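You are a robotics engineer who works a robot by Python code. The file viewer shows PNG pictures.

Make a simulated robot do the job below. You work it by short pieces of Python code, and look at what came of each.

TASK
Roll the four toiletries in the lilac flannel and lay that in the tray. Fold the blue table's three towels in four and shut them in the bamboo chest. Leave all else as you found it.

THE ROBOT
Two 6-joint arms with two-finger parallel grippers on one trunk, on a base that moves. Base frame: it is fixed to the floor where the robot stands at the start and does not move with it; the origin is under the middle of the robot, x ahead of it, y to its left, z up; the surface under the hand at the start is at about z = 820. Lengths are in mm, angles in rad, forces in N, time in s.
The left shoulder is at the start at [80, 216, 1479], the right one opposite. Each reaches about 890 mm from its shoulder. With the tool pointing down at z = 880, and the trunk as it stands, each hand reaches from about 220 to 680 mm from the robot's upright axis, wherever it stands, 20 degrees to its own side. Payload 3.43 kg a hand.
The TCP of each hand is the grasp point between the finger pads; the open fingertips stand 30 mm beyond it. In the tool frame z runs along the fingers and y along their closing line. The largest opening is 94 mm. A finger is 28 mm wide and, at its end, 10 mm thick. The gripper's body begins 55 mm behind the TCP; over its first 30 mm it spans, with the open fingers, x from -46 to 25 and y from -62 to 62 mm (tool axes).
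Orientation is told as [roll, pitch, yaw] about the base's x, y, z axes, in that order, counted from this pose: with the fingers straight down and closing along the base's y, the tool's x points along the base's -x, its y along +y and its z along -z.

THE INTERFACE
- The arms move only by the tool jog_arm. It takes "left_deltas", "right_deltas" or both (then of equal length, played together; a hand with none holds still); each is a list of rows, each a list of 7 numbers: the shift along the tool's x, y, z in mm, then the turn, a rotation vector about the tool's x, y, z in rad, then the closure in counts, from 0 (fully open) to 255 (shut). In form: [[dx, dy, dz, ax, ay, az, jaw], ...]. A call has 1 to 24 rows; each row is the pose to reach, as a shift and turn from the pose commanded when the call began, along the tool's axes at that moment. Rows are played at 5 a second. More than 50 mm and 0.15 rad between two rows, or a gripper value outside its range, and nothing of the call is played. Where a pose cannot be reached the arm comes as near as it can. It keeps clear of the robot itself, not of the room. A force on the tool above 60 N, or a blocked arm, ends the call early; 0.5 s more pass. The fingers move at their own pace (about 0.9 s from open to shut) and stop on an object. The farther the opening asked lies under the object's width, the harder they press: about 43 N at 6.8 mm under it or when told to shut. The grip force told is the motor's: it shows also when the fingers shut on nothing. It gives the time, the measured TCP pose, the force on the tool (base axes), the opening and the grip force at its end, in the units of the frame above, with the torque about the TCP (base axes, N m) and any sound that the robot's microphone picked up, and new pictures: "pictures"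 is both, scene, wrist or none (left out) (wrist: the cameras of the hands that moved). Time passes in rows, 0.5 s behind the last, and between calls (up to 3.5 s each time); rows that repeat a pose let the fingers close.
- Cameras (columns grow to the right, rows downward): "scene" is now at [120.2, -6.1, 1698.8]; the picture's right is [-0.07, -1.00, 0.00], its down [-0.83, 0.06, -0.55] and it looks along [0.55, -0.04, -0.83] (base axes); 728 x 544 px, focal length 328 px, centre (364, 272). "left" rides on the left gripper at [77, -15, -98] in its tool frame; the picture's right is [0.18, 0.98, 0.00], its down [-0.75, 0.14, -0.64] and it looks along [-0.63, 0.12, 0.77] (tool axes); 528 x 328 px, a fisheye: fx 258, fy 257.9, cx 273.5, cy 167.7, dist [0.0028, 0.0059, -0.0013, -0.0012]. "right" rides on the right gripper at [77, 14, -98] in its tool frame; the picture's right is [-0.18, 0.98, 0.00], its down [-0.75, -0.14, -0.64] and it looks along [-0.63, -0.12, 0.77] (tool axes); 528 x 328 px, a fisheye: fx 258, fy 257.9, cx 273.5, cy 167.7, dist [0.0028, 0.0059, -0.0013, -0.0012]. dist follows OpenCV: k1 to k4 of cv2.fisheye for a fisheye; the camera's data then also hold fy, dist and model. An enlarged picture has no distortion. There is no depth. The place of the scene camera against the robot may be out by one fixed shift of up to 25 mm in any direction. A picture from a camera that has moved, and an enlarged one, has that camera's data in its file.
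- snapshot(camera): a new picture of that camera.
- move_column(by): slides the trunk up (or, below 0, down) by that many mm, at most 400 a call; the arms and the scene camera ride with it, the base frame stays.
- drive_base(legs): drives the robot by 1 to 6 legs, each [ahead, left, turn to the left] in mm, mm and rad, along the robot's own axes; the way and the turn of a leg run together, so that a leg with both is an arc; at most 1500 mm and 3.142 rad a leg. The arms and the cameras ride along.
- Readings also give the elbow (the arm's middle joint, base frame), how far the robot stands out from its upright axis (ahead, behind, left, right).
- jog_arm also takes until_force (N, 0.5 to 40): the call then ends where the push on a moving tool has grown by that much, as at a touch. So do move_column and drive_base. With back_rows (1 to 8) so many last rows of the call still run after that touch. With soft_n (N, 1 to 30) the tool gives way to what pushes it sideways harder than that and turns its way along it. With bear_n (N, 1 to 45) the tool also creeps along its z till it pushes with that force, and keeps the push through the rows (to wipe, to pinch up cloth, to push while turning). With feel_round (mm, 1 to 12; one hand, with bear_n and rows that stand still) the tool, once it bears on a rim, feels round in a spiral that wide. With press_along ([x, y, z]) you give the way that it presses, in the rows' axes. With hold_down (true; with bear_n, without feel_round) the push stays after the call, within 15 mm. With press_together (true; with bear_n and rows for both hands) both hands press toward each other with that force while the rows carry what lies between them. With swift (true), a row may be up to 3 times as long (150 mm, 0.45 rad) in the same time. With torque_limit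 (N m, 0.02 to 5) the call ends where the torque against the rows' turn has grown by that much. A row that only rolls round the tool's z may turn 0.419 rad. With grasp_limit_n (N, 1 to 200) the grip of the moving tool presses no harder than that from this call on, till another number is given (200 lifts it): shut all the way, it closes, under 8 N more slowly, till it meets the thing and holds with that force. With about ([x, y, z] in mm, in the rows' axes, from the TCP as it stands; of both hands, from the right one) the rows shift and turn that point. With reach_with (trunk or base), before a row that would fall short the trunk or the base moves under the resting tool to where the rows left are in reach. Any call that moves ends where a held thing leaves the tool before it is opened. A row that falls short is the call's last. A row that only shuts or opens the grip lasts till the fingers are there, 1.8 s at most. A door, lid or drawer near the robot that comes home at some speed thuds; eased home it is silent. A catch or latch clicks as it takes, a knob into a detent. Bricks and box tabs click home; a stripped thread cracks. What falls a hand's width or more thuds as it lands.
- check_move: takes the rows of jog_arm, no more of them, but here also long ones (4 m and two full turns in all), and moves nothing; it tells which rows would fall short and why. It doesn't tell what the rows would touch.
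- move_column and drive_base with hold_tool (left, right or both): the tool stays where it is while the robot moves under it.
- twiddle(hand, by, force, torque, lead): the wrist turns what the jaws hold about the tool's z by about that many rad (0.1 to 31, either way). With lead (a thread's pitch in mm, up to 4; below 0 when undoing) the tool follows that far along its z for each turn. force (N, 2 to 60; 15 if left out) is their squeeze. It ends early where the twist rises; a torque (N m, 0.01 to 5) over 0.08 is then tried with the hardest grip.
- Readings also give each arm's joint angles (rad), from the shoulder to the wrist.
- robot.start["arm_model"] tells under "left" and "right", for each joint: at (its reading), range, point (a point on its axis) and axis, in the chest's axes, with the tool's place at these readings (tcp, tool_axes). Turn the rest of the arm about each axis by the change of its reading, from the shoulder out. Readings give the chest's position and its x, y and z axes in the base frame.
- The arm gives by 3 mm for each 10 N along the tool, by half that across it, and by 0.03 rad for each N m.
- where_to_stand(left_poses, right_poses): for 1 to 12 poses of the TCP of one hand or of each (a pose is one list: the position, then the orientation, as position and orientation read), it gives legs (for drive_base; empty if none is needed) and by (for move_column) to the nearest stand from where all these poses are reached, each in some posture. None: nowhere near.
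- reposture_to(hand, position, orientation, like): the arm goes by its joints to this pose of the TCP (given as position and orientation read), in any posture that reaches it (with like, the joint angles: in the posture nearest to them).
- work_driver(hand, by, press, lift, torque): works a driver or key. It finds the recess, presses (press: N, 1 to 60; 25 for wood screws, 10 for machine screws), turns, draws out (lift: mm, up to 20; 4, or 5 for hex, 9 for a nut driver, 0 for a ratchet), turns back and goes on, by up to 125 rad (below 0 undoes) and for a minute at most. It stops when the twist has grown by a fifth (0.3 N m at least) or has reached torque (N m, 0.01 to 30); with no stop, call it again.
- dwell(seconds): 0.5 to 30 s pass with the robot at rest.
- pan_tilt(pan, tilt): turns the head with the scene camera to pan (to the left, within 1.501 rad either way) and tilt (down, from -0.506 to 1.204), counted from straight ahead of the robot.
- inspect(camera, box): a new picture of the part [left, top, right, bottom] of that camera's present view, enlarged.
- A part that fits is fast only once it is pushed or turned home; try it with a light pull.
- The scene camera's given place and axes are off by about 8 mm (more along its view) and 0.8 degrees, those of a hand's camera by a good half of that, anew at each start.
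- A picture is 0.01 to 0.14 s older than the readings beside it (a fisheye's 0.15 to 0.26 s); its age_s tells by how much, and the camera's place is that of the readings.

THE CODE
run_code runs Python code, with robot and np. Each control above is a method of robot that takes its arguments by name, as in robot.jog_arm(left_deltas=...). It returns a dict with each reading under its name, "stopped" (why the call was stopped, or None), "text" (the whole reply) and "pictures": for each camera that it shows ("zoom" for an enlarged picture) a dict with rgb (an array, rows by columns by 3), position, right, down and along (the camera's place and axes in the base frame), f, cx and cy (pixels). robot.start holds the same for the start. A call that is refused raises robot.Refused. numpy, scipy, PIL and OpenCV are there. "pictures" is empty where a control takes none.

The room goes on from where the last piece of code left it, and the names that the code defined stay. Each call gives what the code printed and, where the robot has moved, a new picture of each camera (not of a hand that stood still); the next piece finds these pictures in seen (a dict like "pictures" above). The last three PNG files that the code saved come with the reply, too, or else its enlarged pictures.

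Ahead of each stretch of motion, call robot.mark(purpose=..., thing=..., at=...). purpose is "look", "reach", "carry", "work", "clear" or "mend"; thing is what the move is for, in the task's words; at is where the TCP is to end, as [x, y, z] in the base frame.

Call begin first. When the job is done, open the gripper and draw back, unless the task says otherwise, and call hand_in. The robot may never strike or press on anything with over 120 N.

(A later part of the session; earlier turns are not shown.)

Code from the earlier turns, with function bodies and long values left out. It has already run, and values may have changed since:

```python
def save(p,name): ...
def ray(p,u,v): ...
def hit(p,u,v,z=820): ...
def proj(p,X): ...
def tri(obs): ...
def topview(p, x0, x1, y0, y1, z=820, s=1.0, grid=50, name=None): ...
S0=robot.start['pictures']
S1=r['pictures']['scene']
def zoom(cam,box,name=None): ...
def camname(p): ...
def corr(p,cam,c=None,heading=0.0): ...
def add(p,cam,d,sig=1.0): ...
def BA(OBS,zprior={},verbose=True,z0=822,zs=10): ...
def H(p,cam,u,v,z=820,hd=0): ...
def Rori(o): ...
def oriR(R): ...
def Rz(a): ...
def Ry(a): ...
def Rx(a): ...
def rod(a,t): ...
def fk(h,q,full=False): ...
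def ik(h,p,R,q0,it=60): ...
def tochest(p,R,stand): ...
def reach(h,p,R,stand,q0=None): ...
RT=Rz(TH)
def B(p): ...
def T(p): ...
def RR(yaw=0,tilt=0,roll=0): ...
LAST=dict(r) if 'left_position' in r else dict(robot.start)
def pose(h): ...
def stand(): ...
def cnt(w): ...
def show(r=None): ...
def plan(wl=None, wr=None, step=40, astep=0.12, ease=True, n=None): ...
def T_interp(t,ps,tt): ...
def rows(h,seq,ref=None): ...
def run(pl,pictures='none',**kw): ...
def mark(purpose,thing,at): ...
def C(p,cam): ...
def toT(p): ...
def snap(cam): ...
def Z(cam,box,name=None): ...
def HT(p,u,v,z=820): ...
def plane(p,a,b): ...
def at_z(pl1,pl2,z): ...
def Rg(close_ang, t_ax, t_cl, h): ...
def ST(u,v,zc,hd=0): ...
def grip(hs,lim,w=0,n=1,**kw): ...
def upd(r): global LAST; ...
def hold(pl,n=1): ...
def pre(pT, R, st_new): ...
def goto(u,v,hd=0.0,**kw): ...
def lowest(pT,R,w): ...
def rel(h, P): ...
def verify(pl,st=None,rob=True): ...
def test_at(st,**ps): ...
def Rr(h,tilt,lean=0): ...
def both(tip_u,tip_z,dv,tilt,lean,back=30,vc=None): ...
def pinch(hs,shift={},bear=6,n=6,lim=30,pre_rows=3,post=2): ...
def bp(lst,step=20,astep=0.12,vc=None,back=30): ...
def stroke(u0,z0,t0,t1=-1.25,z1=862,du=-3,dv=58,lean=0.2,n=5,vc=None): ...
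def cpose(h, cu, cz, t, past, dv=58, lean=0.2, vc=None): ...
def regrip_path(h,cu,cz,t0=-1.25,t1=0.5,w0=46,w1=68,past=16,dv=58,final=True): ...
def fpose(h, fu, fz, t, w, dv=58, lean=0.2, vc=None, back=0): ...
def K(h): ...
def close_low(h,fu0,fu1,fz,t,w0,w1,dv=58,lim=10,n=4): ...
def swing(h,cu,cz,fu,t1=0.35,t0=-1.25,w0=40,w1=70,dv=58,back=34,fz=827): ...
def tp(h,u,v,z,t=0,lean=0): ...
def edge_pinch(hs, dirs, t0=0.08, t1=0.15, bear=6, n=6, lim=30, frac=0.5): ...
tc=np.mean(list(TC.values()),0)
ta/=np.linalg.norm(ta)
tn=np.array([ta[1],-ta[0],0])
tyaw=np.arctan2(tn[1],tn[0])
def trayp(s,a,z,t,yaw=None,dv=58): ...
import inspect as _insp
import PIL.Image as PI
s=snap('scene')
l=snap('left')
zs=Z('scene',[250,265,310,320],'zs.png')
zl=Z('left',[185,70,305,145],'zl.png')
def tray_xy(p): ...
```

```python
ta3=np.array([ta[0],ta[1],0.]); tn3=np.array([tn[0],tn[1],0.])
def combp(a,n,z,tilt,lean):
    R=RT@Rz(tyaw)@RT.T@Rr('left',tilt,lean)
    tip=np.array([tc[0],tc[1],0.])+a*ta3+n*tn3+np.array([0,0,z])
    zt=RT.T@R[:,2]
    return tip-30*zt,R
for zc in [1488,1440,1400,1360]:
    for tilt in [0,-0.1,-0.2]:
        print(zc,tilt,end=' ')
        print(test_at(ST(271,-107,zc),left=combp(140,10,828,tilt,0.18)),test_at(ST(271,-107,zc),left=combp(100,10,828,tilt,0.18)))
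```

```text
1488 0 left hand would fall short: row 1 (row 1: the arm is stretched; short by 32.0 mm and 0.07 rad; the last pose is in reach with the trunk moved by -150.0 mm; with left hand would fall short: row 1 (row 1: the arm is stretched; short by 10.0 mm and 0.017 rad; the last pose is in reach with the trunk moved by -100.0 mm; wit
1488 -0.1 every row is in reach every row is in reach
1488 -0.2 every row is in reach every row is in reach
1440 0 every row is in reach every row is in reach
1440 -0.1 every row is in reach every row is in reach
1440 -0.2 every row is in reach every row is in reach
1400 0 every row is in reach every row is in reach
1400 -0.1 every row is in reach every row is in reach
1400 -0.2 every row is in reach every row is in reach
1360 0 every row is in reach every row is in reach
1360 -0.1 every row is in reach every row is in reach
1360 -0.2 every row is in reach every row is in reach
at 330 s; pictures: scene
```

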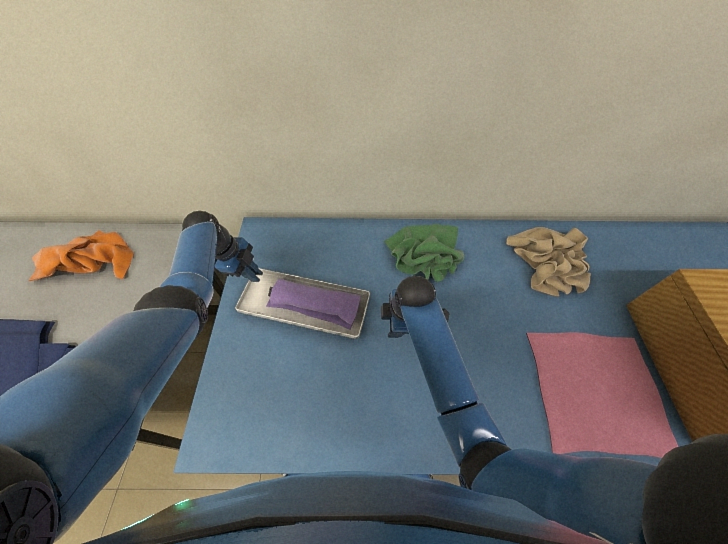

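```python
p1,R1=combp(146,10,850,-0.1,0.2); p2,R2=combp(142,10,828.5,-0.1,0.2)
mark('reach','comb',p2)
pl=hold(plan(wl=[(p1,R1,0),(p2,R2,0,10)],step=25),1)
if verify(pl):
    r=run(pl); show()
    zs=Z('scene',[250,265,310,320],'zs.png'); l=snap('left'); zl=Z('left',[185,40,345,200],'zl.png')
```

```text
left 6 rows; margin 0.11 maxjump 0.27 bad [3, 4, 5] q [ 0.25  0.81  0.    0.18  0.26 -1.   -2.2 ]
t 332.0 stopped None | stand T [ 271. -107.] hd 0.0 zc 1488.1
  left T [879.2 194.7 859.8] z [ 0.05 -0.22 -0.97] y [ 0.97 -0.22  0.1 ] F [ 0.1 -0.  -1.5] w 0.0 g 4.4
  right T [ 740.4 -200.1  932.8] z [ 0.19  0.1  -0.98] y [-0.98 -0.   -0.19] F [-0.9  0.7  0.7] w 58.6 g 0.0
at 332 s; pictures: scene, left, zs.png, zl.png
```

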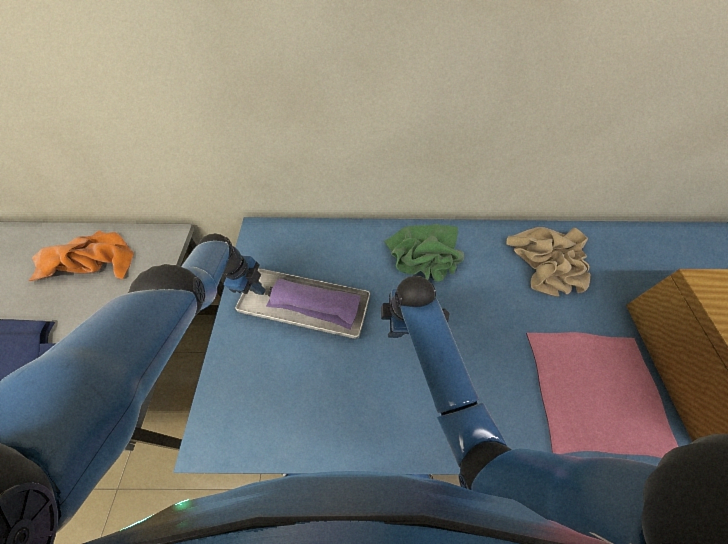

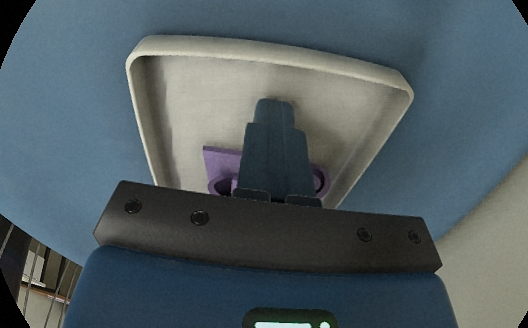

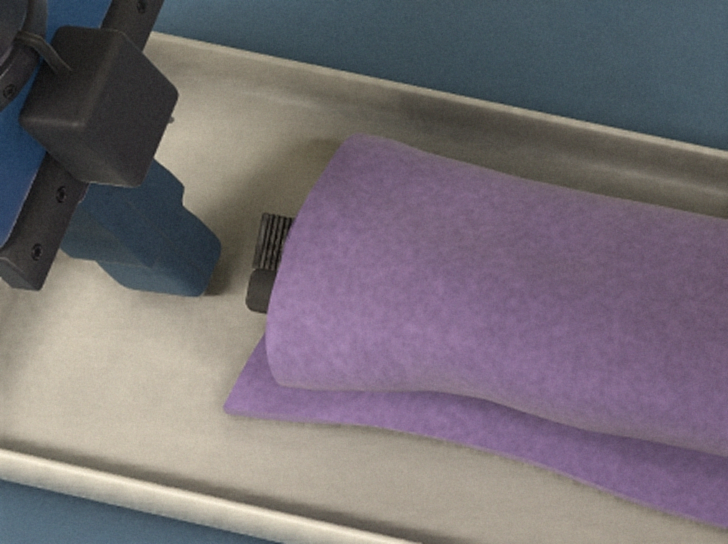

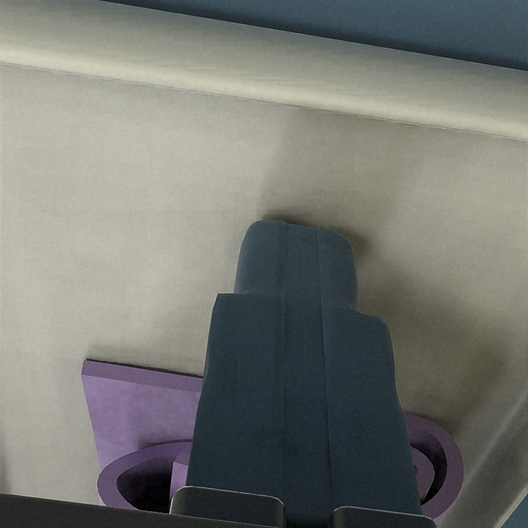

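```python
p3,R3=combp(104,10,830.5,-0.1,0.2)
mark('work','comb',p3)
pl=hold(plan(wl=[(p3,R3,0,6)]),1)
r=run(pl); show()
zs=Z('scene',[250,265,310,320],'zs.png'); zt_=Z('scene',[230,255,380,345],'zt.png')
```

```text
t 332.3 stopped None | stand T [ 271. -107.] hd 0.0 zc 1488.1
  left T [879.3 194.8 859.6] z [ 0.05 -0.22 -0.97] y [ 0.97 -0.22  0.1 ] F [ 0.1 -0.  -1.4] w 0.0 g 4.6
  right T [ 740.6 -200.1  932.7] z [ 0.19  0.1  -0.98] y [-0.98 -0.   -0.19] F [-0.9  0.8  0.8] w 58.6 g 0.0
  >> left hand out of reach, approached as far as the arm can: row 1 (row 1: the arm is stretched; short by 3.0 mm and 0.0 rad)
at 332 s; pictures: scene, zs.png, zt.png
```

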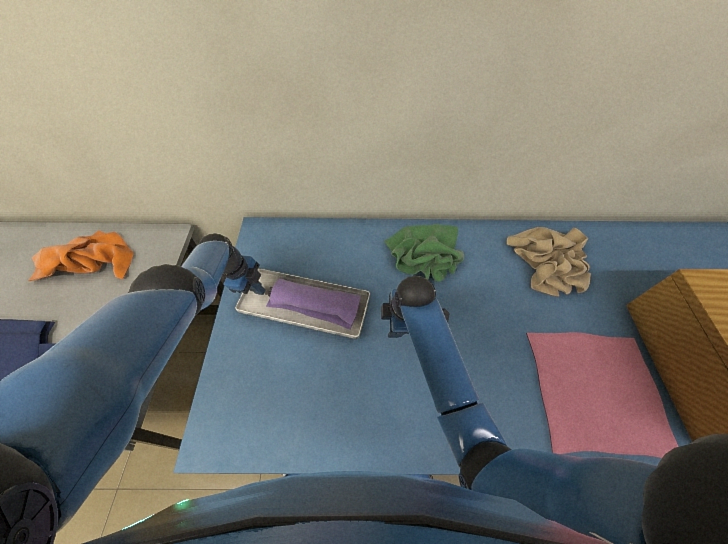

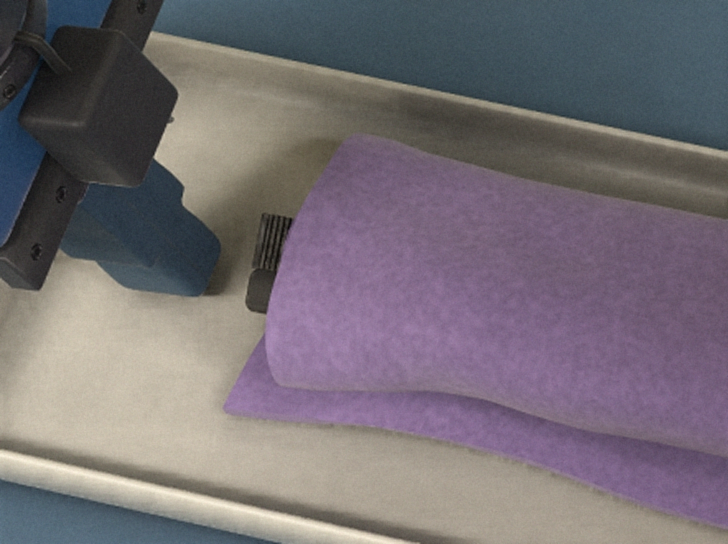

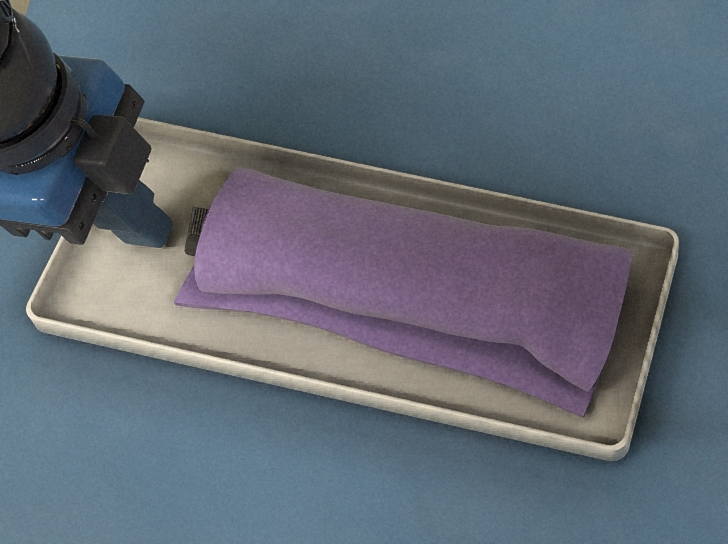

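```python
r=robot.move_column(by=-50,hold_tool='both'); upd(r); show()
p3,R3=combp(104,10,830,-0.1,0.2)
pl=hold(plan(wl=[(p3,R3,0,6)]),1)
if verify(pl):
    r=run(pl); show()
zs=Z('scene',[245,270,305,325],'zs.png'); zt_=Z('scene',[220,260,380,360],'zt.png')
```

```text
t 333.6 stopped None | stand T [ 271. -107.] hd 0.0 zc 1481.4
  left T [880.2 195.  859. ] z [ 0.05 -0.22 -0.97] y [ 0.97 -0.23  0.1 ] F [ 0.2 -1.   0.1] w 0.0 g 3.7
  right T [ 740.7 -200.1  933.3] z [ 0.19  0.1  -0.98] y [-0.98 -0.   -0.19] F [-1.2  0.9  0.7] w 58.6 g 0.1
left 9 rows; margin 0.0 maxjump 1.89 bad [0, 1, 2, 3, 4, 5, 6, 7, 8] q [ 0.57  2.16  0.    0.03  1.31 -1.97 -3.  ]
check: left hand would fall short: row 3, 4, 5, 6, 7, 8, 9 (row 3: joint 3 at its end (1 is at the shoulder); short by 7.0 mm and 0.0 rad; another posture of the arm reaches the last pose; with reach_with the robot looks for a place from which the rows are in reach)
at 334 s; pictures: scene, zs.png, zt.png
```

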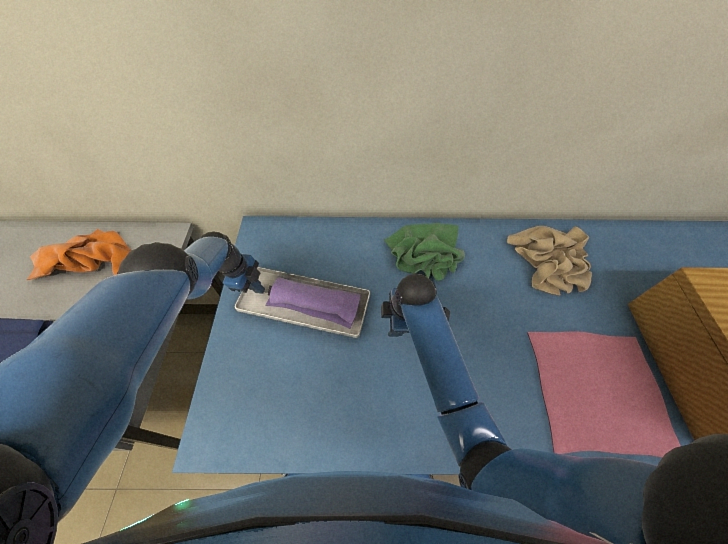

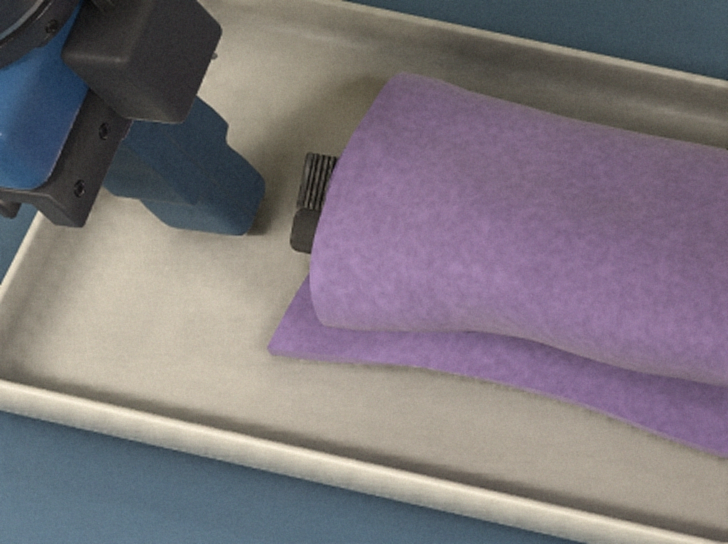

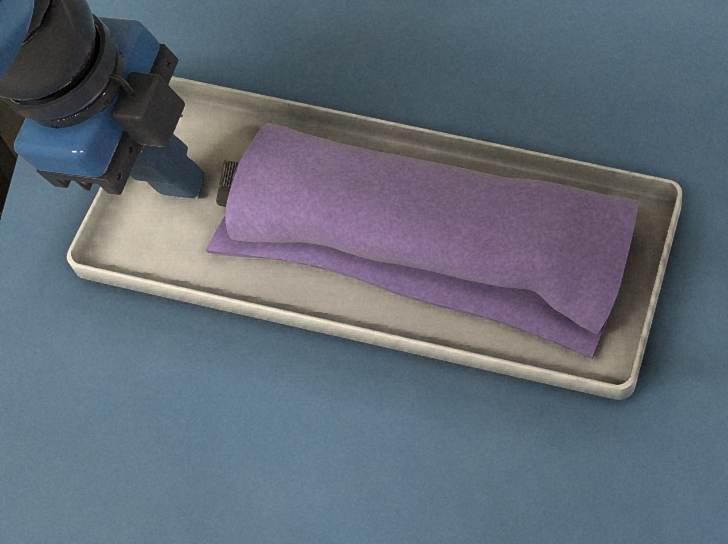

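```python
print(r['text'])
print(robot.start['arm_model']['left'])
print(LAST.keys() if isinstance(LAST,dict) else LAST)
```

```text
t: 333.6
left_position: [858.8, 274.2, 859.0]
left_orientation: [0.099, -0.202, -1.728]
left_contact_force: [0.3, -1.0, 0.1]
left_torque: [0.16, 0.05, -0.01]
left_width: 0.0
left_grip_force: 3.7
left_joint angles: [0.244, 0.885, 0.0, 0.037, 0.279, -0.948, -2.222]
left_elbow: [627.0, 241.0, 1281.0]
left hand out of reach, approached as far as the arm can: row 1
right_position: [755.8, -132.0, 933.3]
right_orientation: [-0.194, -0.096, 1.681]
right_contact_force: [-1.3, 0.8, 0.7]
right_torque: [-0.18, -0.18, 0.2]
right_width: 58.6
right_grip_force: 0.1
right_joint angles: [-0.283, 0.019, 0.0, 1.71, 0.04, -1.518, -1.293]
right_elbow: [421.0, -272.0, 1120.0]
trunk travel left (down, up): [-814.0, 26.0]
robot x, y, heading: [279.7, -82.3, 0.091]
stands out: [660.0, 410.0, 430.0, 380.0]
chest position: [281.1, -81.2, 1481.4]
chest axes: [[0.9957, 0.0922, -0.0003], [-0.0922, 0.9957, -0.0001], [0.0003, 0.0001, 1.0]]
head pan, tilt: [-0.002, 1.0]
{'at': [-0.14137, 0.27681, 0.0, 1.70885, 0.00105, -1.98549, 0.14067], 'range': [[-1.8675, 1.8675], [-1.15192, 2.16421], [0.0, 0.0], [0.03491, 2.56563], [-2.86234, 2.86234], [-2.00713, 2.00713], [-3.00197, 3.00197]], 'point': [[79.7, 215.7, 102.1], [79.7, 215.7, 0.2], [109.1, 211.5, -104.4], [213.1, 196.7, -338.3], [319.9, 181.5, -331.1], [515.6, 153.6, -244.0], [515.6, 153.6, -314.0]], 'axis': [[-0.0002, 0.0, 1.0], [-0.1409, -0.99, 0.0], [0.0, 0.0, 0.0], [-0.1409, -0.99, 0.0], [-0.9059, 0.1289, -0.4034], [-0.1413, -0.99, 0.0009], [-0.0004, 0.0009, 1.0]], 'slides': [False, False, False, False, False, False, False], 'tcp': [515.6, 153.4, -449.0], 'tool_axes': [[-1.0, 0.001, -0.0004], [0.001, 1.0, -0.0009], [0.0004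, -0.0009, -1.0]], 'ax': [array([-1.99999996e-04,  0.00000000e+00,  9.99999980e-01]), array([-0.14090332, -0.99002336,  0.        ]), array([0., 0., 0.]), array([-0.14090332, -0.99002336,  0.        ]), array([-0.90589928,  0.1288999 , -0.40339968]), array([-1.41295302e-01, -9.89967084e-01,  8.99970076e-04]), array([-3.99999806e-04,  8.99999564e-04,  9.99999515e-01])], 'pt': array([[ 7.970e+01,  2.157e+02,  1.021e+02],
       [ 7.970e+01,  2.157e+02,  2.000e-01],
       [ 1.091e+02,  2.115e+02, -1.044e+02],
       [ 2.131e+02,  1.967e+02, -3.383e+02],
       [ 3.199e+02,  1.815e+02, -3.311e+02],
       [ 5.156e+02,  1.536e+02, -2.440e+02],
       [ 5.156e+02,  1.536e+02, -3.140e+02]]), 'Rt': array([[-9.99999420e-01,  1.00017901e-03,  3.99549607e-04],
       [ 9.99819015e-04,  9.99999095e-01, -9.00199113e-04],
       [-4.00449605e-04, -8.99799114e-04, -9.99999515e-01]]), 'lo': array([-1.8675 , -1.15192,  0.     ,  0.03491, -2.86234, -2.00713,
       -3.00197]), 'hi': array([1.8675 , 2.16421, 0.     , 2.56563, 2.86234, 2.00713, 3.00197])}
dict_keys(['stopped', 'text', 't', 'left_position', 'left_orientation', 'left_contact_force', 'left_torque', 'left_width', 'left_grip_force', 'left_joint angles', 'left_elbow', 'left hand out of reach, approached as far as the arm can', 'right_position', 'right_orientation', 'right_contact_force', 'right_torque', 'right_width', 'right_grip_force', 'right_joint angles', 'right_elbow', 'trunk travel left (down, up)', 'robot x, y, heading', 'stands out', 'chest position', 'chest axes', 'head pan, tilt', 'pictures'])
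at 334 s; pictures: none, as the robot has not moved
```

```python
q0=np.array(LAST['left_joint angles'])
p0,Rc=fk('left',q0)[:2]
print(p0)
qs=q0.copy(); qs[3]=0.6; qs[1]=0.6; qs[5]=-1.2
res=ik('left',p0+np.array([0,0,35.]),Rc,qs); print(res)
q1=res[0]
for s_ in np.linspace(0,1,11):
    print(round(s_,1),np.round(fk('left',q0+s_*(q1-q0))[0]-p0,1))
```

```text
[ 608.34773444  300.08464872 -621.7293823 ]
(array([ 0.24398289,  0.59434392,  0.        ,  0.74879158,  0.231011  ,
       -1.35601624, -2.10652573]), np.float64(0.002002209409934754))
0.0 [0. 0. 0.]
0.1 [3.2 0.3 1.3]
0.2 [5.7 0.5 3.1]
0.3 [7.5 0.7 5.4]
0.4 [8.6 0.8 8.2]
0.5 [ 9.   0.8 11.5]
0.6 [ 8.6  0.8 15.3]
0.7 [ 7.5  0.7 19.6]
0.8 [ 5.8  0.5 24.3]
0.9 [ 3.2  0.3 29.4]
1.0 [-0. -0. 35.]
at 334 s; pictures: none, as the robot has not moved
```

```python
pB=np.array(LAST['left_position'])+np.array([0,0,35.])
mark('mend','comb',T(pB))
r=robot.reposture_to(hand='left',position=pB.tolist(),orientation=list(LAST['left_orientation']),like=q1.tolist()); upd(r); show(); print(LAST['left_joint angles'])
if LAST['left_joint angles'][3]>0.4:
    r=robot.move_column(by=-28); upd(r); show()
    p2,R2=combp(138,10,830,-0.1,0.2); p3,R3=combp(104,10,830,-0.1,0.2)
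    mark('work','comb',p3)
    pl=hold(plan(wl=[(p2,R2,0,6),(p3,R3,0,6)]),1)
    if verify(pl):
        r=run(pl); show()
zs=Z('scene',[245,270,305,325],'zs.png'); zt_=Z('scene',[220,260,380,360],'zt.png')
```

```text
t 335.4 stopped None | stand T [ 271. -107.] hd 0.0 zc 1482.1
  left T [879.8 195.7 893.7] z [ 0.05 -0.22 -0.97] y [ 0.97 -0.22  0.1 ] F [ 0.6  0.6 -2.4] w 0.0 g 4.2
  right T [ 740.5 -200.1  933.3] z [ 0.19  0.1  -0.98] y [-0.98 -0.   -0.19] F [-1.1  0.9  0.7] w 58.6 g 0.0
[0.246, 0.595, 0.0, 0.745, 0.23, -1.351, -2.108]
t 336.4 stopped None | stand T [ 271. -107.] hd 0.0 zc 1454.5
  left T [879.8 194.8 866.1] z [ 0.05 -0.22 -0.97] y [ 0.97 -0.23  0.1 ] F [-1.5 -1.7  1.2] w 0.0 g 4.5
  right T [ 740.4 -200.2  905.9] z [ 0.19  0.1  -0.98] y [-0.98 -0.   -0.19] F [ 2.  -0.4  0.3] w 58.6 g 0.0
left 9 rows; margin 0.65 maxjump 0.03 bad [] q [ 0.18  0.53  0.    0.83  0.23 -1.36 -2.04]
t 338.7 stopped None | stand T [ 271. -107.] hd 0.0 zc 1454.5
  left T [873.5 158.6 858.6] z [ 0.05 -0.22 -0.97] y [ 0.97 -0.23  0.1 ] F [-0.   2.1 -1.2] w 0.0 g 3.7
  right T [ 740.6 -200.1  905.5] z [ 0.19  0.1  -0.98] y [-0.98 -0.   -0.19] F [1.6 0.2 1.2] w 58.6 g 0.1
at 339 s; pictures: scene, right, left, zs.png, zt.png
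```

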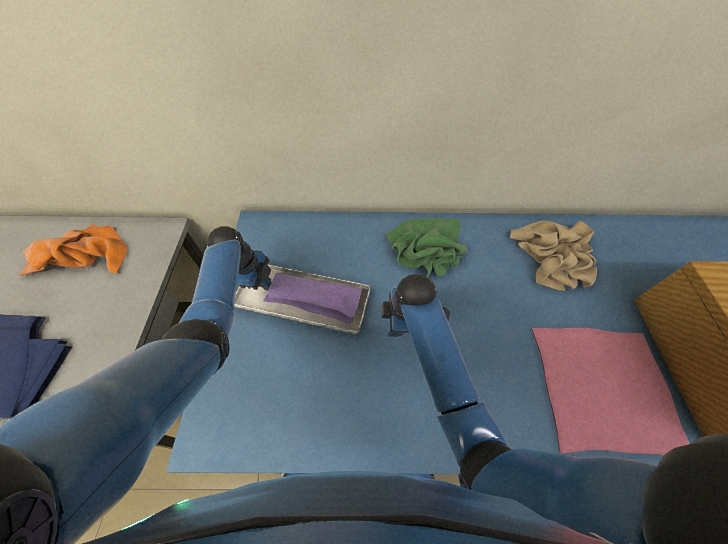

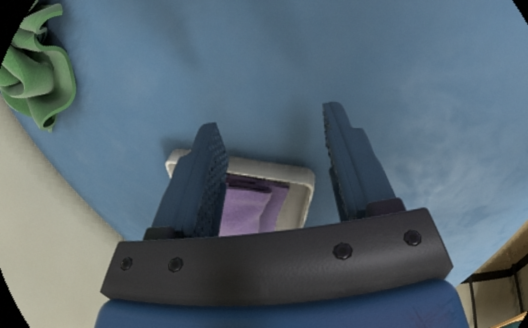

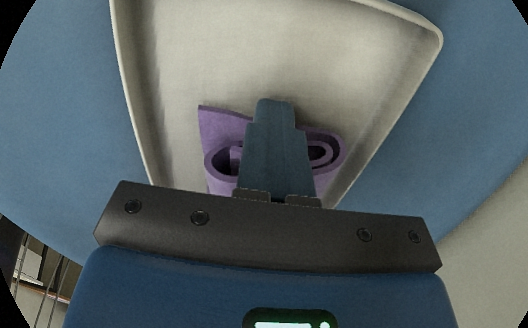

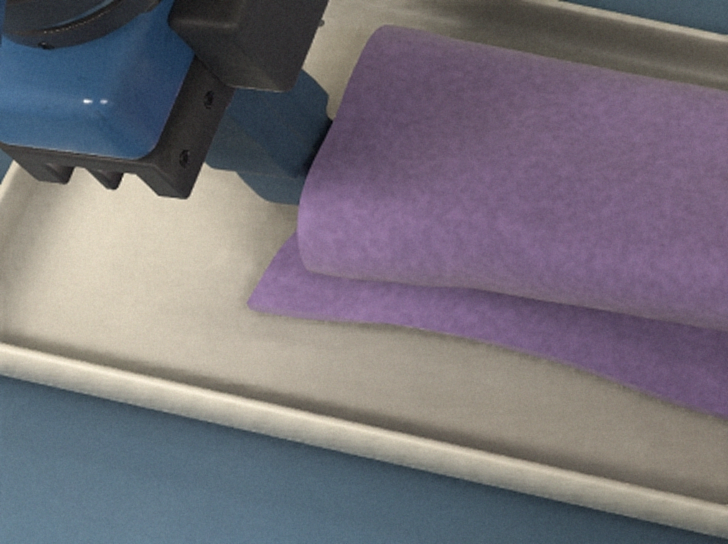

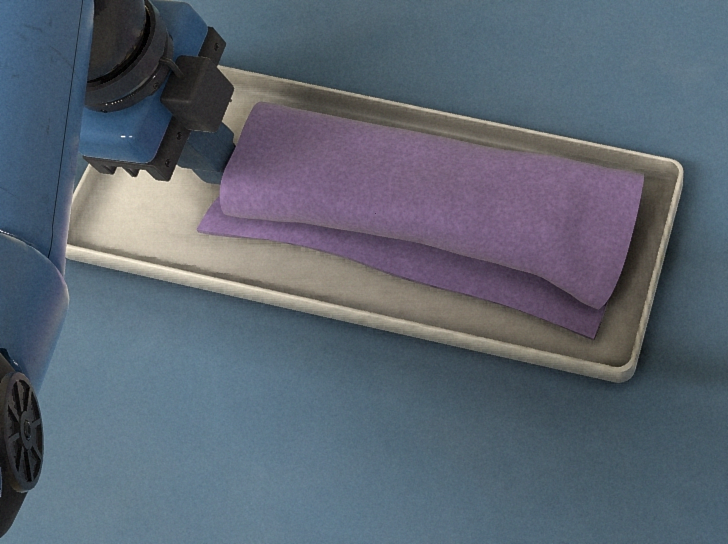

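```python
p4,R4=combp(128,10,833,-0.1,0.2); p5,R5=combp(140,-10,900,-0.1,0.2)
mark('clear','comb',p5)
pl=hold(plan(wl=[(p4,R4,0,10),(p5,R5,30,30)]),1)
if verify(pl):
    r=run(pl); show()
zl=Z('left',[160,70,360,230],'zl.png'); zr=Z('right',[200,140,330,240],'zr.png'); zt_=Z('scene',[220,260,380,360],'zt.png')
```

```text
left 7 rows; margin 0.37 maxjump 0.19 bad [] q [ 0.26  0.47  0.    1.16  0.22 -1.63 -2.06]
t 340.4 stopped None | stand T [ 271. -107.] hd 0.0 zc 1454.5
  left T [860.6 197.6 928.9] z [ 0.06 -0.21 -0.98] y [ 0.97 -0.23  0.1 ] F [-1.9  1.1 -2.4] w 29.8 g 0.0
  right T [ 740.9 -200.3  905.2] z [ 0.19  0.1  -0.98] y [-0.98 -0.   -0.19] F [1.2 1.3 1. ] w 58.6 g 0.1
at 340 s; pictures: scene, left, zl.png, zr.png, zt.png
```

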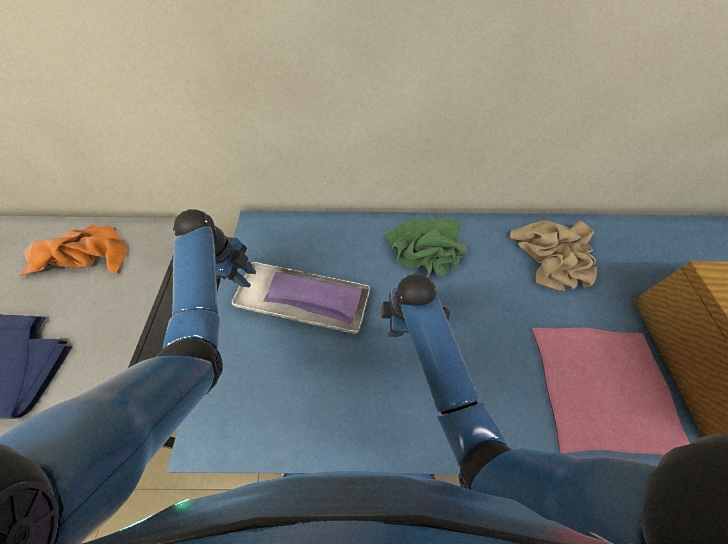

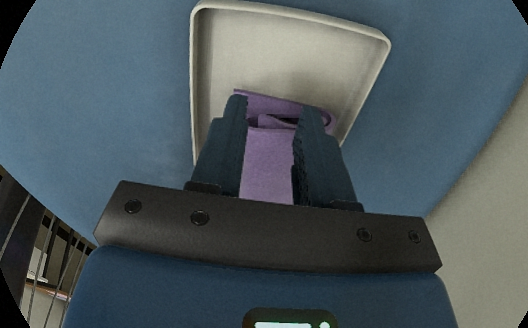

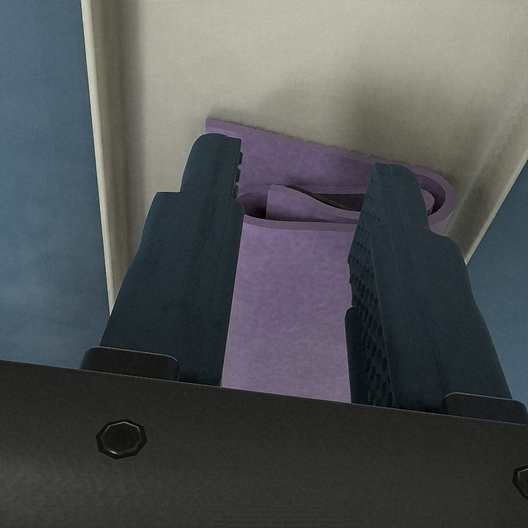

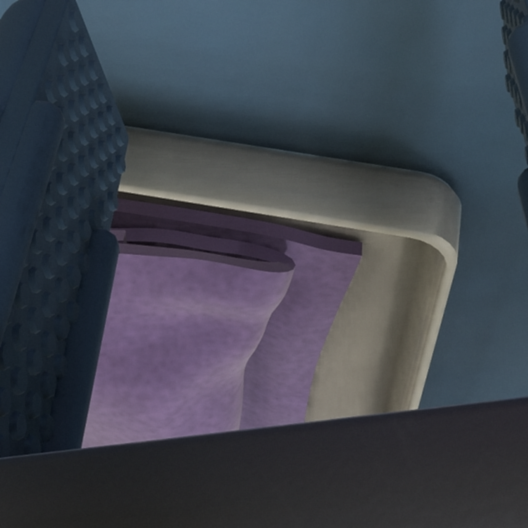

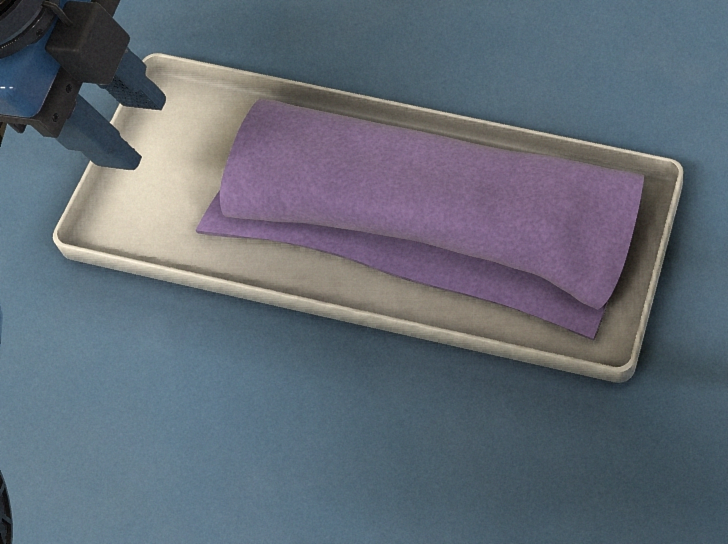

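```python
mark('look','bamboo chest',T(pose('right')[0]))
r=robot.pan_tilt(pan=-0.95,tilt=0.95); upd(r)
s=snap('scene'); PI.fromarray(s['rgb']).resize((1456,1088),PI.LANCZOS).save('s.png')
```

```text
at 342 s; pictures: scene, s.png
```

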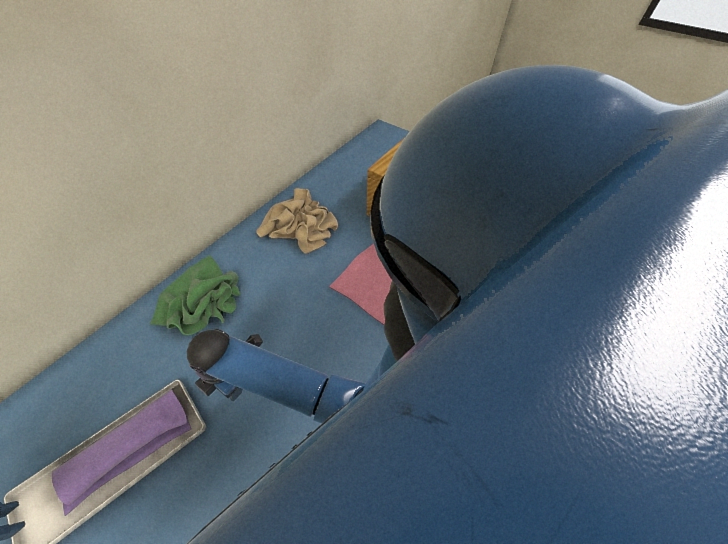

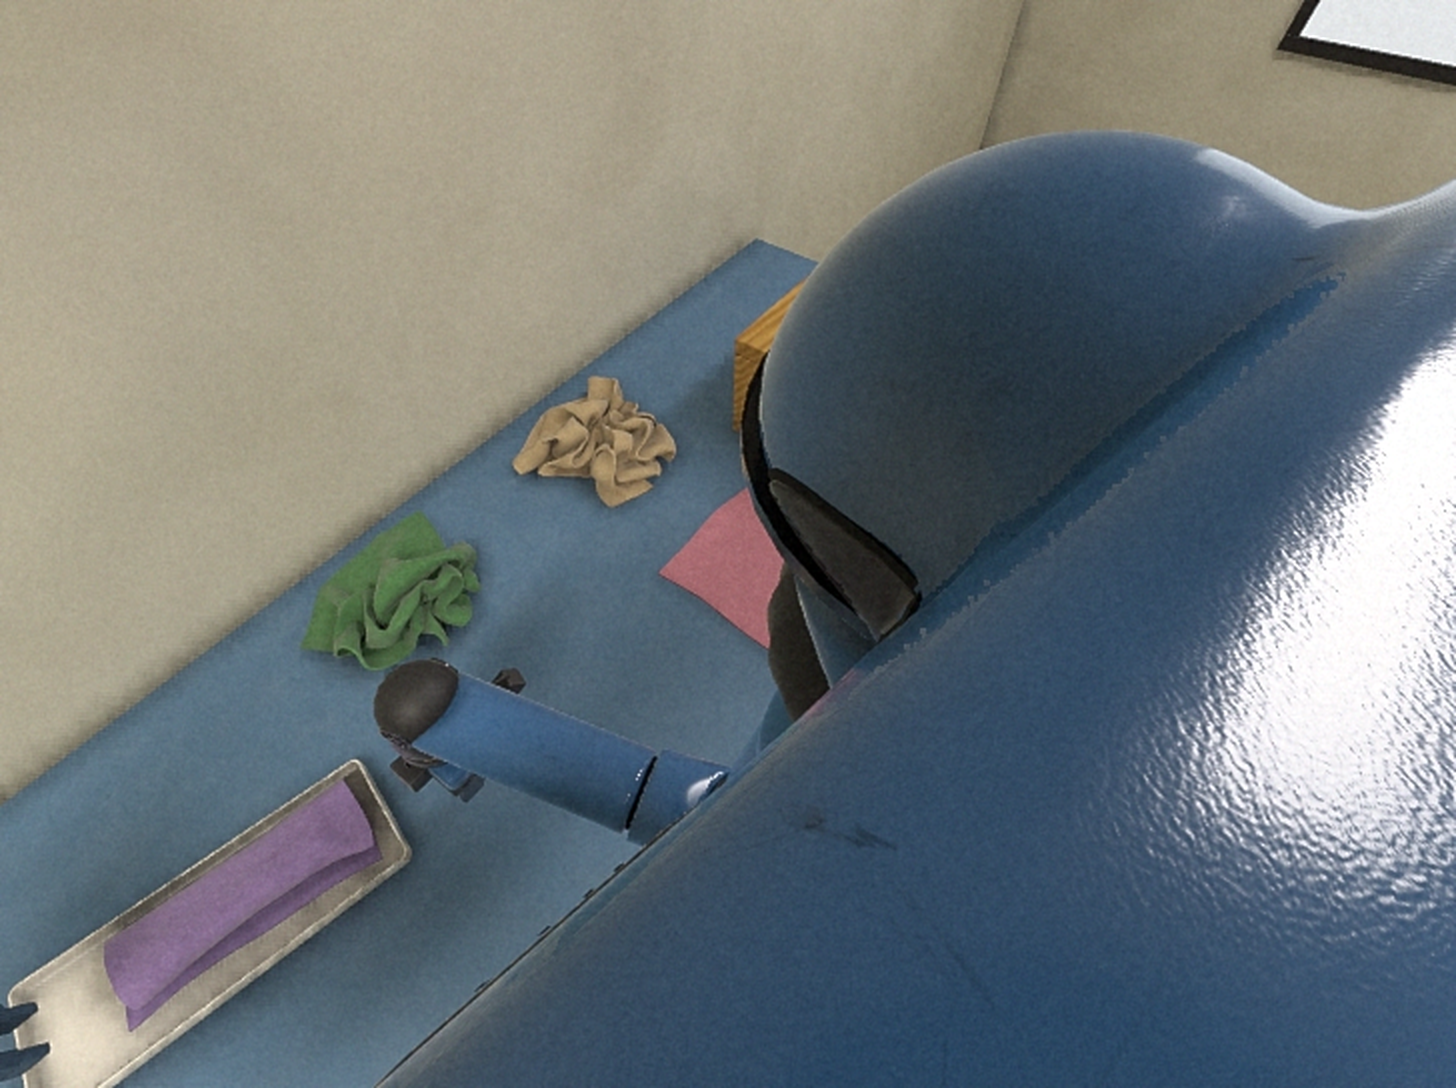

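```python
def ispic(x): return isinstance(x,dict) and 'rgb' in x
names=[]
for k,v in list(globals().items()):
    if ispic(v): names.append((k,v))
    elif isinstance(v,dict):
        for k2,v2 in v.items():
            if ispic(v2): names.append((k+'.'+str(k2),v2))
            elif k2=='pictures' and isinstance(v2,dict):
                for k3,v3 in v2.items(): names.append((k+'.pictures.'+k3,v3))
for k,v in names:
    if v['rgb'].shape[1]==728 and v['f']<400: print(k,np.round(v['position']),np.round(v['along'],2),round(v['f']))
```

```text
seen.scene [ 372. -149. 1678.] [ 0.38 -0.44 -0.81] 328
r.pictures.scene [ 372. -149. 1678.] [ 0.38 -0.44 -0.81] 328
S0.scene [ 120.   -6. 1699.] [ 0.55 -0.04 -0.83] 328
S1 [  94.  -89. 1722.] [ 0.43 -0.6  -0.68] 328
s [ 349. -192. 1669.] [ 0.34 -0.48 -0.81] 328
LAST.pictures.scene [ 372. -149. 1678.] [ 0.38 -0.44 -0.81] 328
sc [ 327. -366. 1697.] [ 0.54 -0.01 -0.84] 328
scB [ 400. -195. 1688.] [ 0.54 -0.01 -0.84] 328
at 342 s; pictures: none, as the robot has not moved
```

```python
PI.fromarray(S1['rgb']).resize((1456,1088),PI.LANCZOS).save('s1.png')
PI.fromarray(S0['scene']['rgb']).resize((1456,1088),PI.LANCZOS).save('s0.png')
```

```text
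at 342 s; pictures: s1.png, s0.png
```

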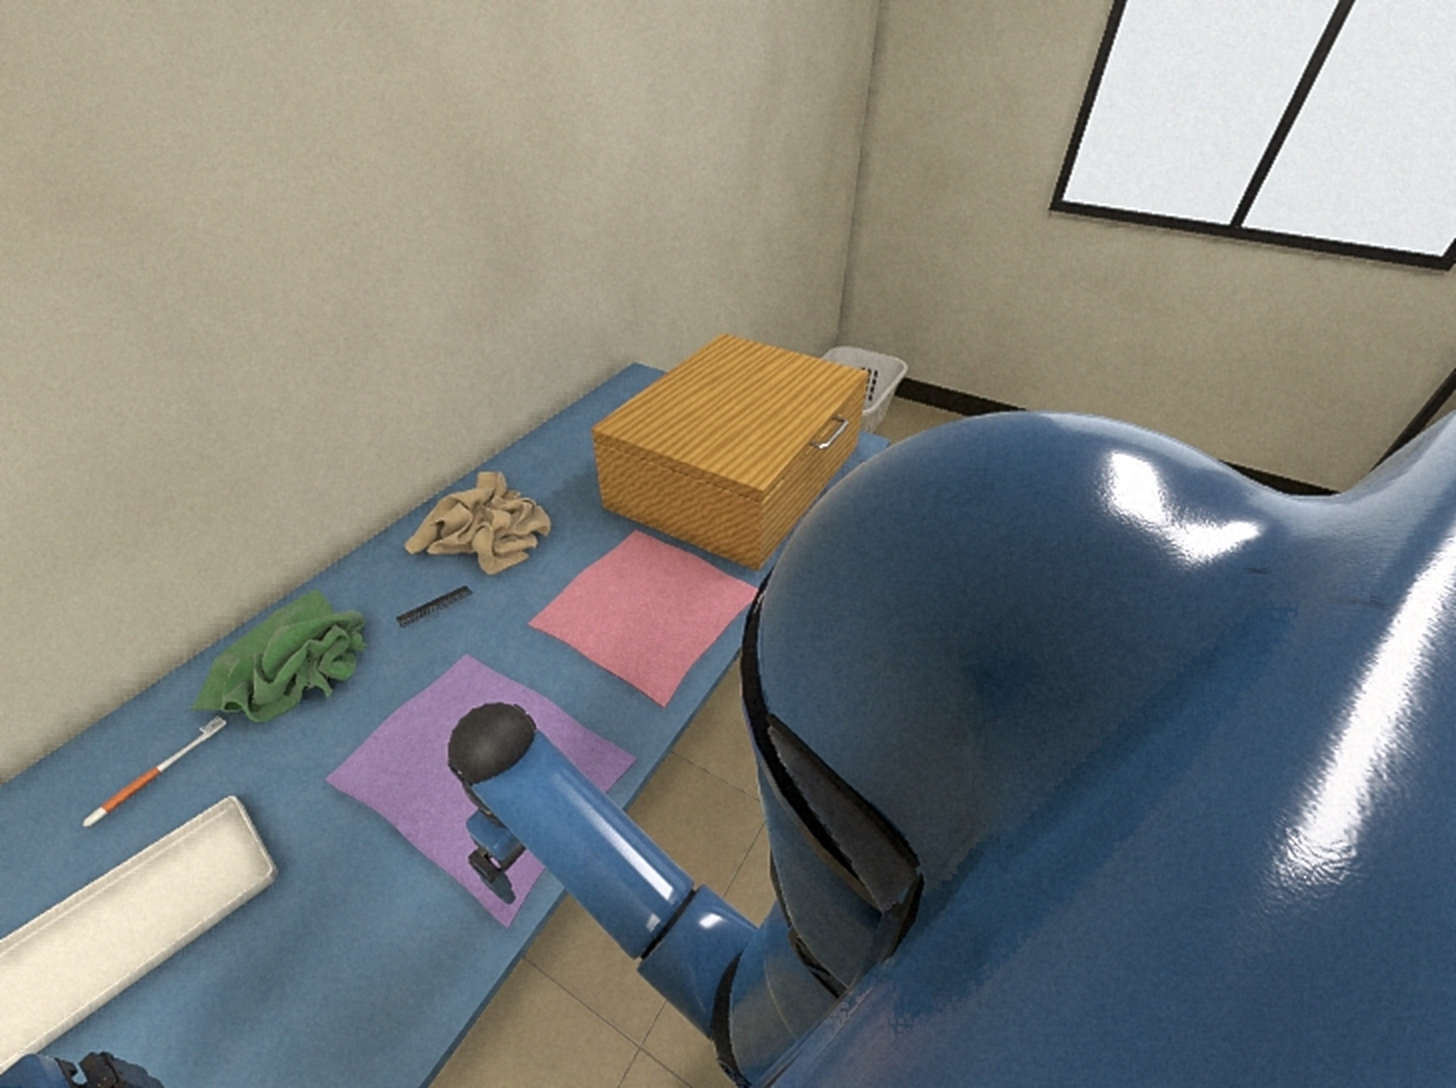

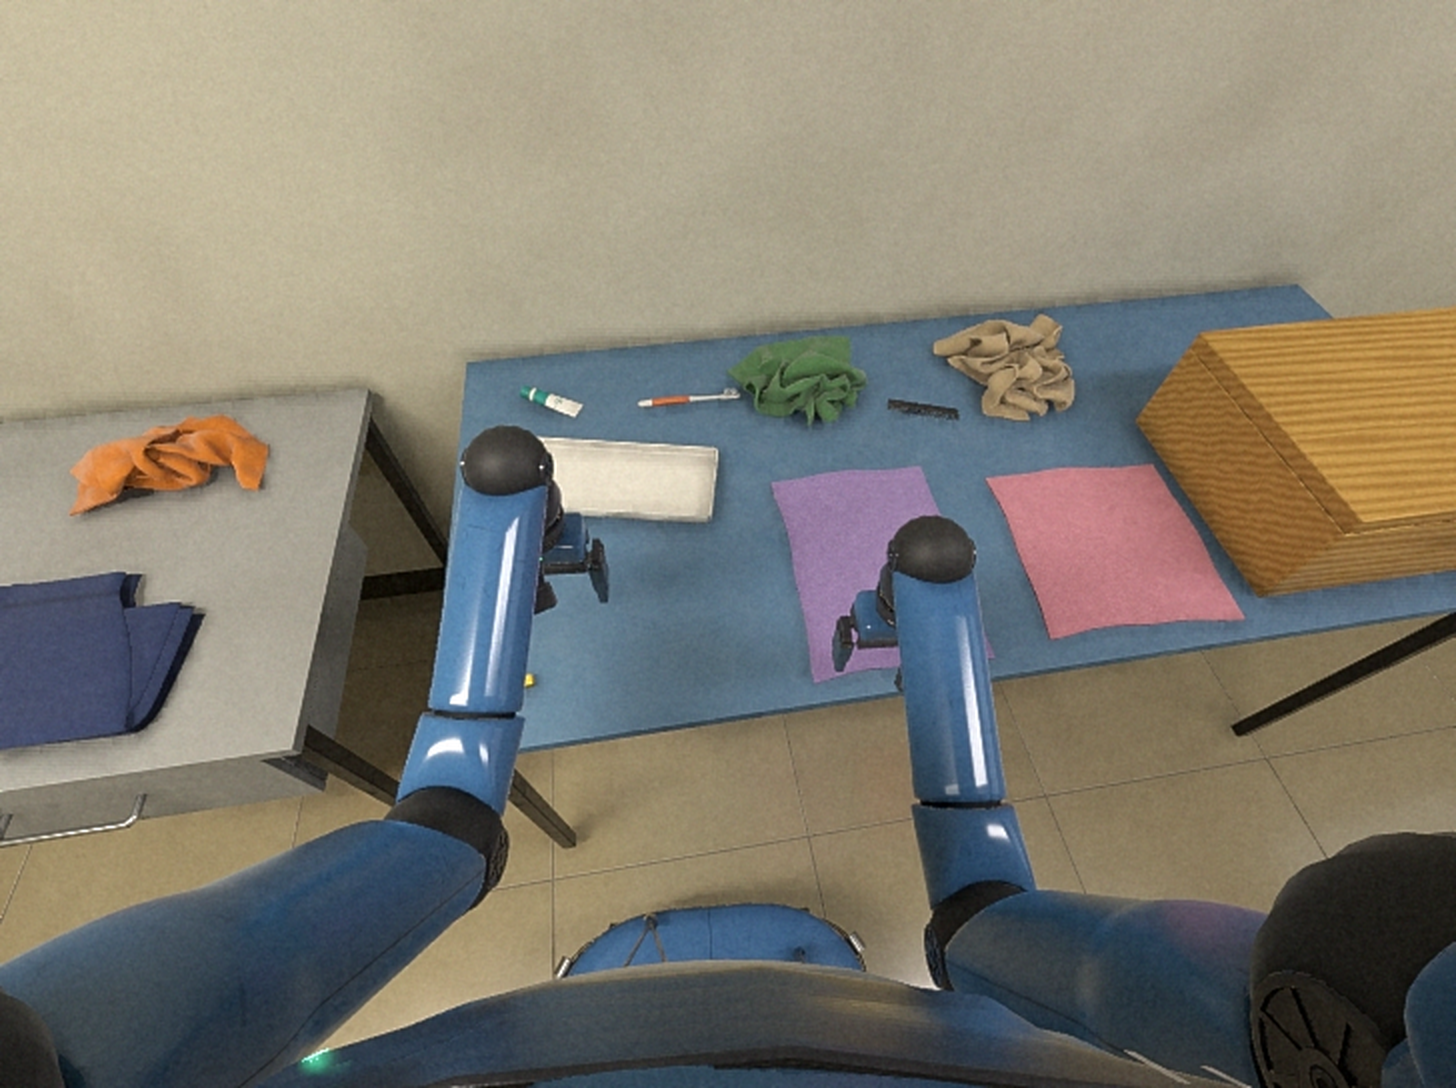

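```python
def lidpose(th,phi,bar=(445,-1162,997),hinge=(849,985),depth=14):
    d=np.array([bar[0]-hinge[0],bar[2]-hinge[1]])
    c,s_=np.cos(th),np.sin(th)
    b=np.array([hinge[0]+d[0]*c+d[1]*s_,bar[1],hinge[1]-d[0]*s_+d[1]*c])
    R=Rr('right',-(np.pi/2-phi),0); zt=RT.T@R[:,2]
    return b-depth*zt,R
def rq(h,pT,R,st,q0=None):
    return reach(h,B(pT),R,st,q0)
print(rq('right',*lidpose(0,0.2),ST(130,-830,1455)))
for su,sv,zc in [(130,-830,1455),(160,-800,1455),(180,-760,1480),(100,-850,1455)]:
    print(su,sv,zc); st=ST(su,sv,zc); q=None
    for th,phi in [(0,0.35),(0.4,0.45),(0.8,0.6),(1.2,0.75),(1.57,0.9),(1.9,1.0)]:
        o=rq('right',*lidpose(th,phi),st,q); q=o[0]
        print('   ',th,np.round(lidpose(th,phi)[0]),np.round(o[0],2),np.round(o[1:],2))
```

```text
(np.False_, array([ 1.39617315, -0.63500203,  0.        ,  2.00066322,  1.40624656,
       -1.36197823, -3.00197   ]), np.float64(0.0))
130 -830 1455
Traceback (most recent call last):
  File "code120", line 15, in <module>
    print('   ',th,np.round(lidpose(th,phi)[0]),np.round(o[0],2),np.round(o[1:],2))
                                                ~~~~~~~~^^^^^^^^
numpy._core._exceptions._UFuncOutputCastingError: Cannot cast ufunc 'multiply' output from dtype('float64') to dtype('bool') with casting rule 'same_kind'
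at 342 s; pictures: none, as the robot has not moved
```

```python
def chain(h,poses,st,q=None,pr=True):
    q=np.array(LAST[h+'_joint angles']) if q is None else q
    ok_all=True
    for pT,R in poses:
        ok,q2,m=reach(h,B(pT),R,st,q)
        if pr: print('   ',h,np.round(pT),bool(ok),np.round(q2,2),round(float(m),2))
        if ok: q=q2
        ok_all&=bool(ok)
    return ok_all,q
for su,sv,zc in [(60,-900,1455),(130,-830,1455),(100,-700,1455)]:
    print(su,sv,zc); st=ST(su,sv,zc)
    chain('right',[lidpose(th,phi) for th,phi in [(0,1.2),(0,0.9),(0,0.7),(0,0.5),(0,0.35),(0.4,0.5),(0.8,0.6),(1.2,0.75),(1.57,0.9),(1.9,1.0)]],st)
```

```text
60 -900 1455
    right [  440. -1162.  1010.] True [ 0.2  -0.3   0.    2.32  0.07 -1.65 -1.75] 0.25
    right [  436. -1162.  1008.] True [ 0.27 -0.5   0.    2.34  0.18 -1.19 -1.85] 0.23
    right [  434. -1162.  1006.] True [ 0.32 -0.6   0.    2.3   0.32 -0.88 -2.  ] 0.27
    right [  433. -1162.  1004.] True [ 0.39 -0.66  0.    2.21  0.63 -0.6  -2.3 ] 0.36
    right [  432. -1162.  1002.] True [ 0.44 -0.68  0.    2.12  1.05 -0.47 -2.73] 0.27
    right [  469. -1162.  1160.] False [ 0.3  -0.47  0.    2.57  0.29 -1.12 -1.85] 0.0
    right [  565. -1162.  1291.] False [ 0.18  0.26  0.    2.57  0.15 -1.87 -1.63] 0.0
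    right [  704. -1162.  1375.] True [ 0.11  0.78  0.    2.04  0.09 -2.01 -1.61] 0.0
    right [  852. -1162.  1400.] True [ 0.08  1.17  0.    1.25  0.05 -1.75 -1.62] 0.26
    right [  983. -1162.  1375.] False [ 0.06  1.49  0.    0.45  0.03 -1.35 -1.63] 0.41
130 -830 1455
    right [  440. -1162.  1010.] True [ 0.64 -0.41  0.    2.39  0.22 -1.68 -2.16] 0.17
    right [  436. -1162.  1008.] True [ 0.87 -0.57  0.    2.38  0.51 -1.36 -2.43] 0.19
    right [  434. -1162.  1006.] True [ 1.04 -0.63  0.    2.31  0.77 -1.25 -2.7 ] 0.25
    right [  433. -1162.  1004.] True [ 1.22 -0.66  0.    2.21  1.05 -1.25 -2.99] 0.02
    right [  432. -1162.  1002.] False [ 1.32 -0.65  0.    2.11  1.24 -1.3  -3.  ] 0.0
    right [  469. -1162.  1160.] False [ 0.97 -0.53  0.    2.57  0.83 -1.4  -2.37] 0.0
    right [  565. -1162.  1291.] False [ 0.56  0.19  0.    2.57  0.49 -1.96 -1.71] 0.0
    right [  704. -1162.  1375.] False [ 0.33  0.73  0.    2.24  0.29 -2.01 -1.64] 0.0
    right [  852. -1162.  1400.] True [ 0.22  1.05  0.    1.55  0.15 -1.94 -1.69] 0.07
    right [  983. -1162.  1375.] True [ 0.17  1.5   0.    0.45  0.1  -1.39 -1.74] 0.42
100 -700 1455
    right [  440. -1162.  1010.] True [ 0.92 -0.08  0.    2.12  0.3  -1.8  -2.39] 0.21
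    right [  436. -1162.  1008.] True [ 1.09 -0.19  0.    2.12  0.58 -1.57 -2.55] 0.43
    right [  434. -1162.  1006.] True [ 1.19 -0.24  0.    2.07  0.8  -1.46 -2.7 ] 0.3
    right [  433. -1162.  1004.] True [ 1.28 -0.27  0.    1.98  1.03 -1.39 -2.88] 0.12
    right [  432. -1162.  1002.] False [ 1.33 -0.28  0.    1.89  1.2  -1.36 -3.  ] 0.0
    right [  469. -1162.  1160.] True [ 1.15 -0.11  0.    2.35  0.93 -1.59 -2.37] 0.22
    right [  565. -1162.  1291.] True [ 0.85  0.37  0.    2.36  0.71 -1.87 -1.89] 0.13
    right [  704. -1162.  1375.] True [ 0.58  0.82  0.    1.92  0.45 -1.98 -1.8 ] 0.03
    right [  852. -1162.  1400.] True [ 0.42  1.2   0.    1.18  0.26 -1.74 -1.87] 0.26
    right [  983. -1162.  1375.] False [ 0.34  1.49  0.    0.43  0.17 -1.37 -1.89] 0.4
at 342 s; pictures: none, as the robot has not moved
```

```python
dU,dV=271-110,-107+700
pR=np.array([345+dU,-1150+dV,1075.]); RRg=Rr('right',-(np.pi/2-0.6),0)
pL=np.array([600+dU,-480+dV,980.]); RL=Rr('left',-0.15,0)
mark('reach','bamboo chest',[345,-1150,1075])
pl=plan(wl=[(pL,RL,70)],wr=[(pR,RRg,40)],step=42)
if verify(pl):
    r=run(pl); show()
    goto(110,-700); show()
    r=robot.pan_tilt(pan=-0.2,tilt=0.95); upd(r)
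s=snap('scene'); PI.fromarray(s['rgb']).resize((1456,1088),PI.LANCZOS).save('s.png')
```

```text
left 12 rows; margin 0.2 maxjump 0.08 bad [] q [ 0.01  0.09  0.    1.87  0.   -1.81 -1.58]
right 12 rows; margin 0.16 maxjump 0.28 bad [] q [ 1.64 -0.3   0.    2.28  1.03 -1.85 -2.83]
check: right hand would fall short: row 6, 7, 8, 9, 10, 11, 12 (row 6: the arm would meet the robot's body; short by 16.0 mm and 0.035 rad; the last pose is in reach with the trunk moved by -50.0 mm; with reach_with the robot looks for a place from which the rows are in reach)
at 342 s; pictures: scene, s.png
```

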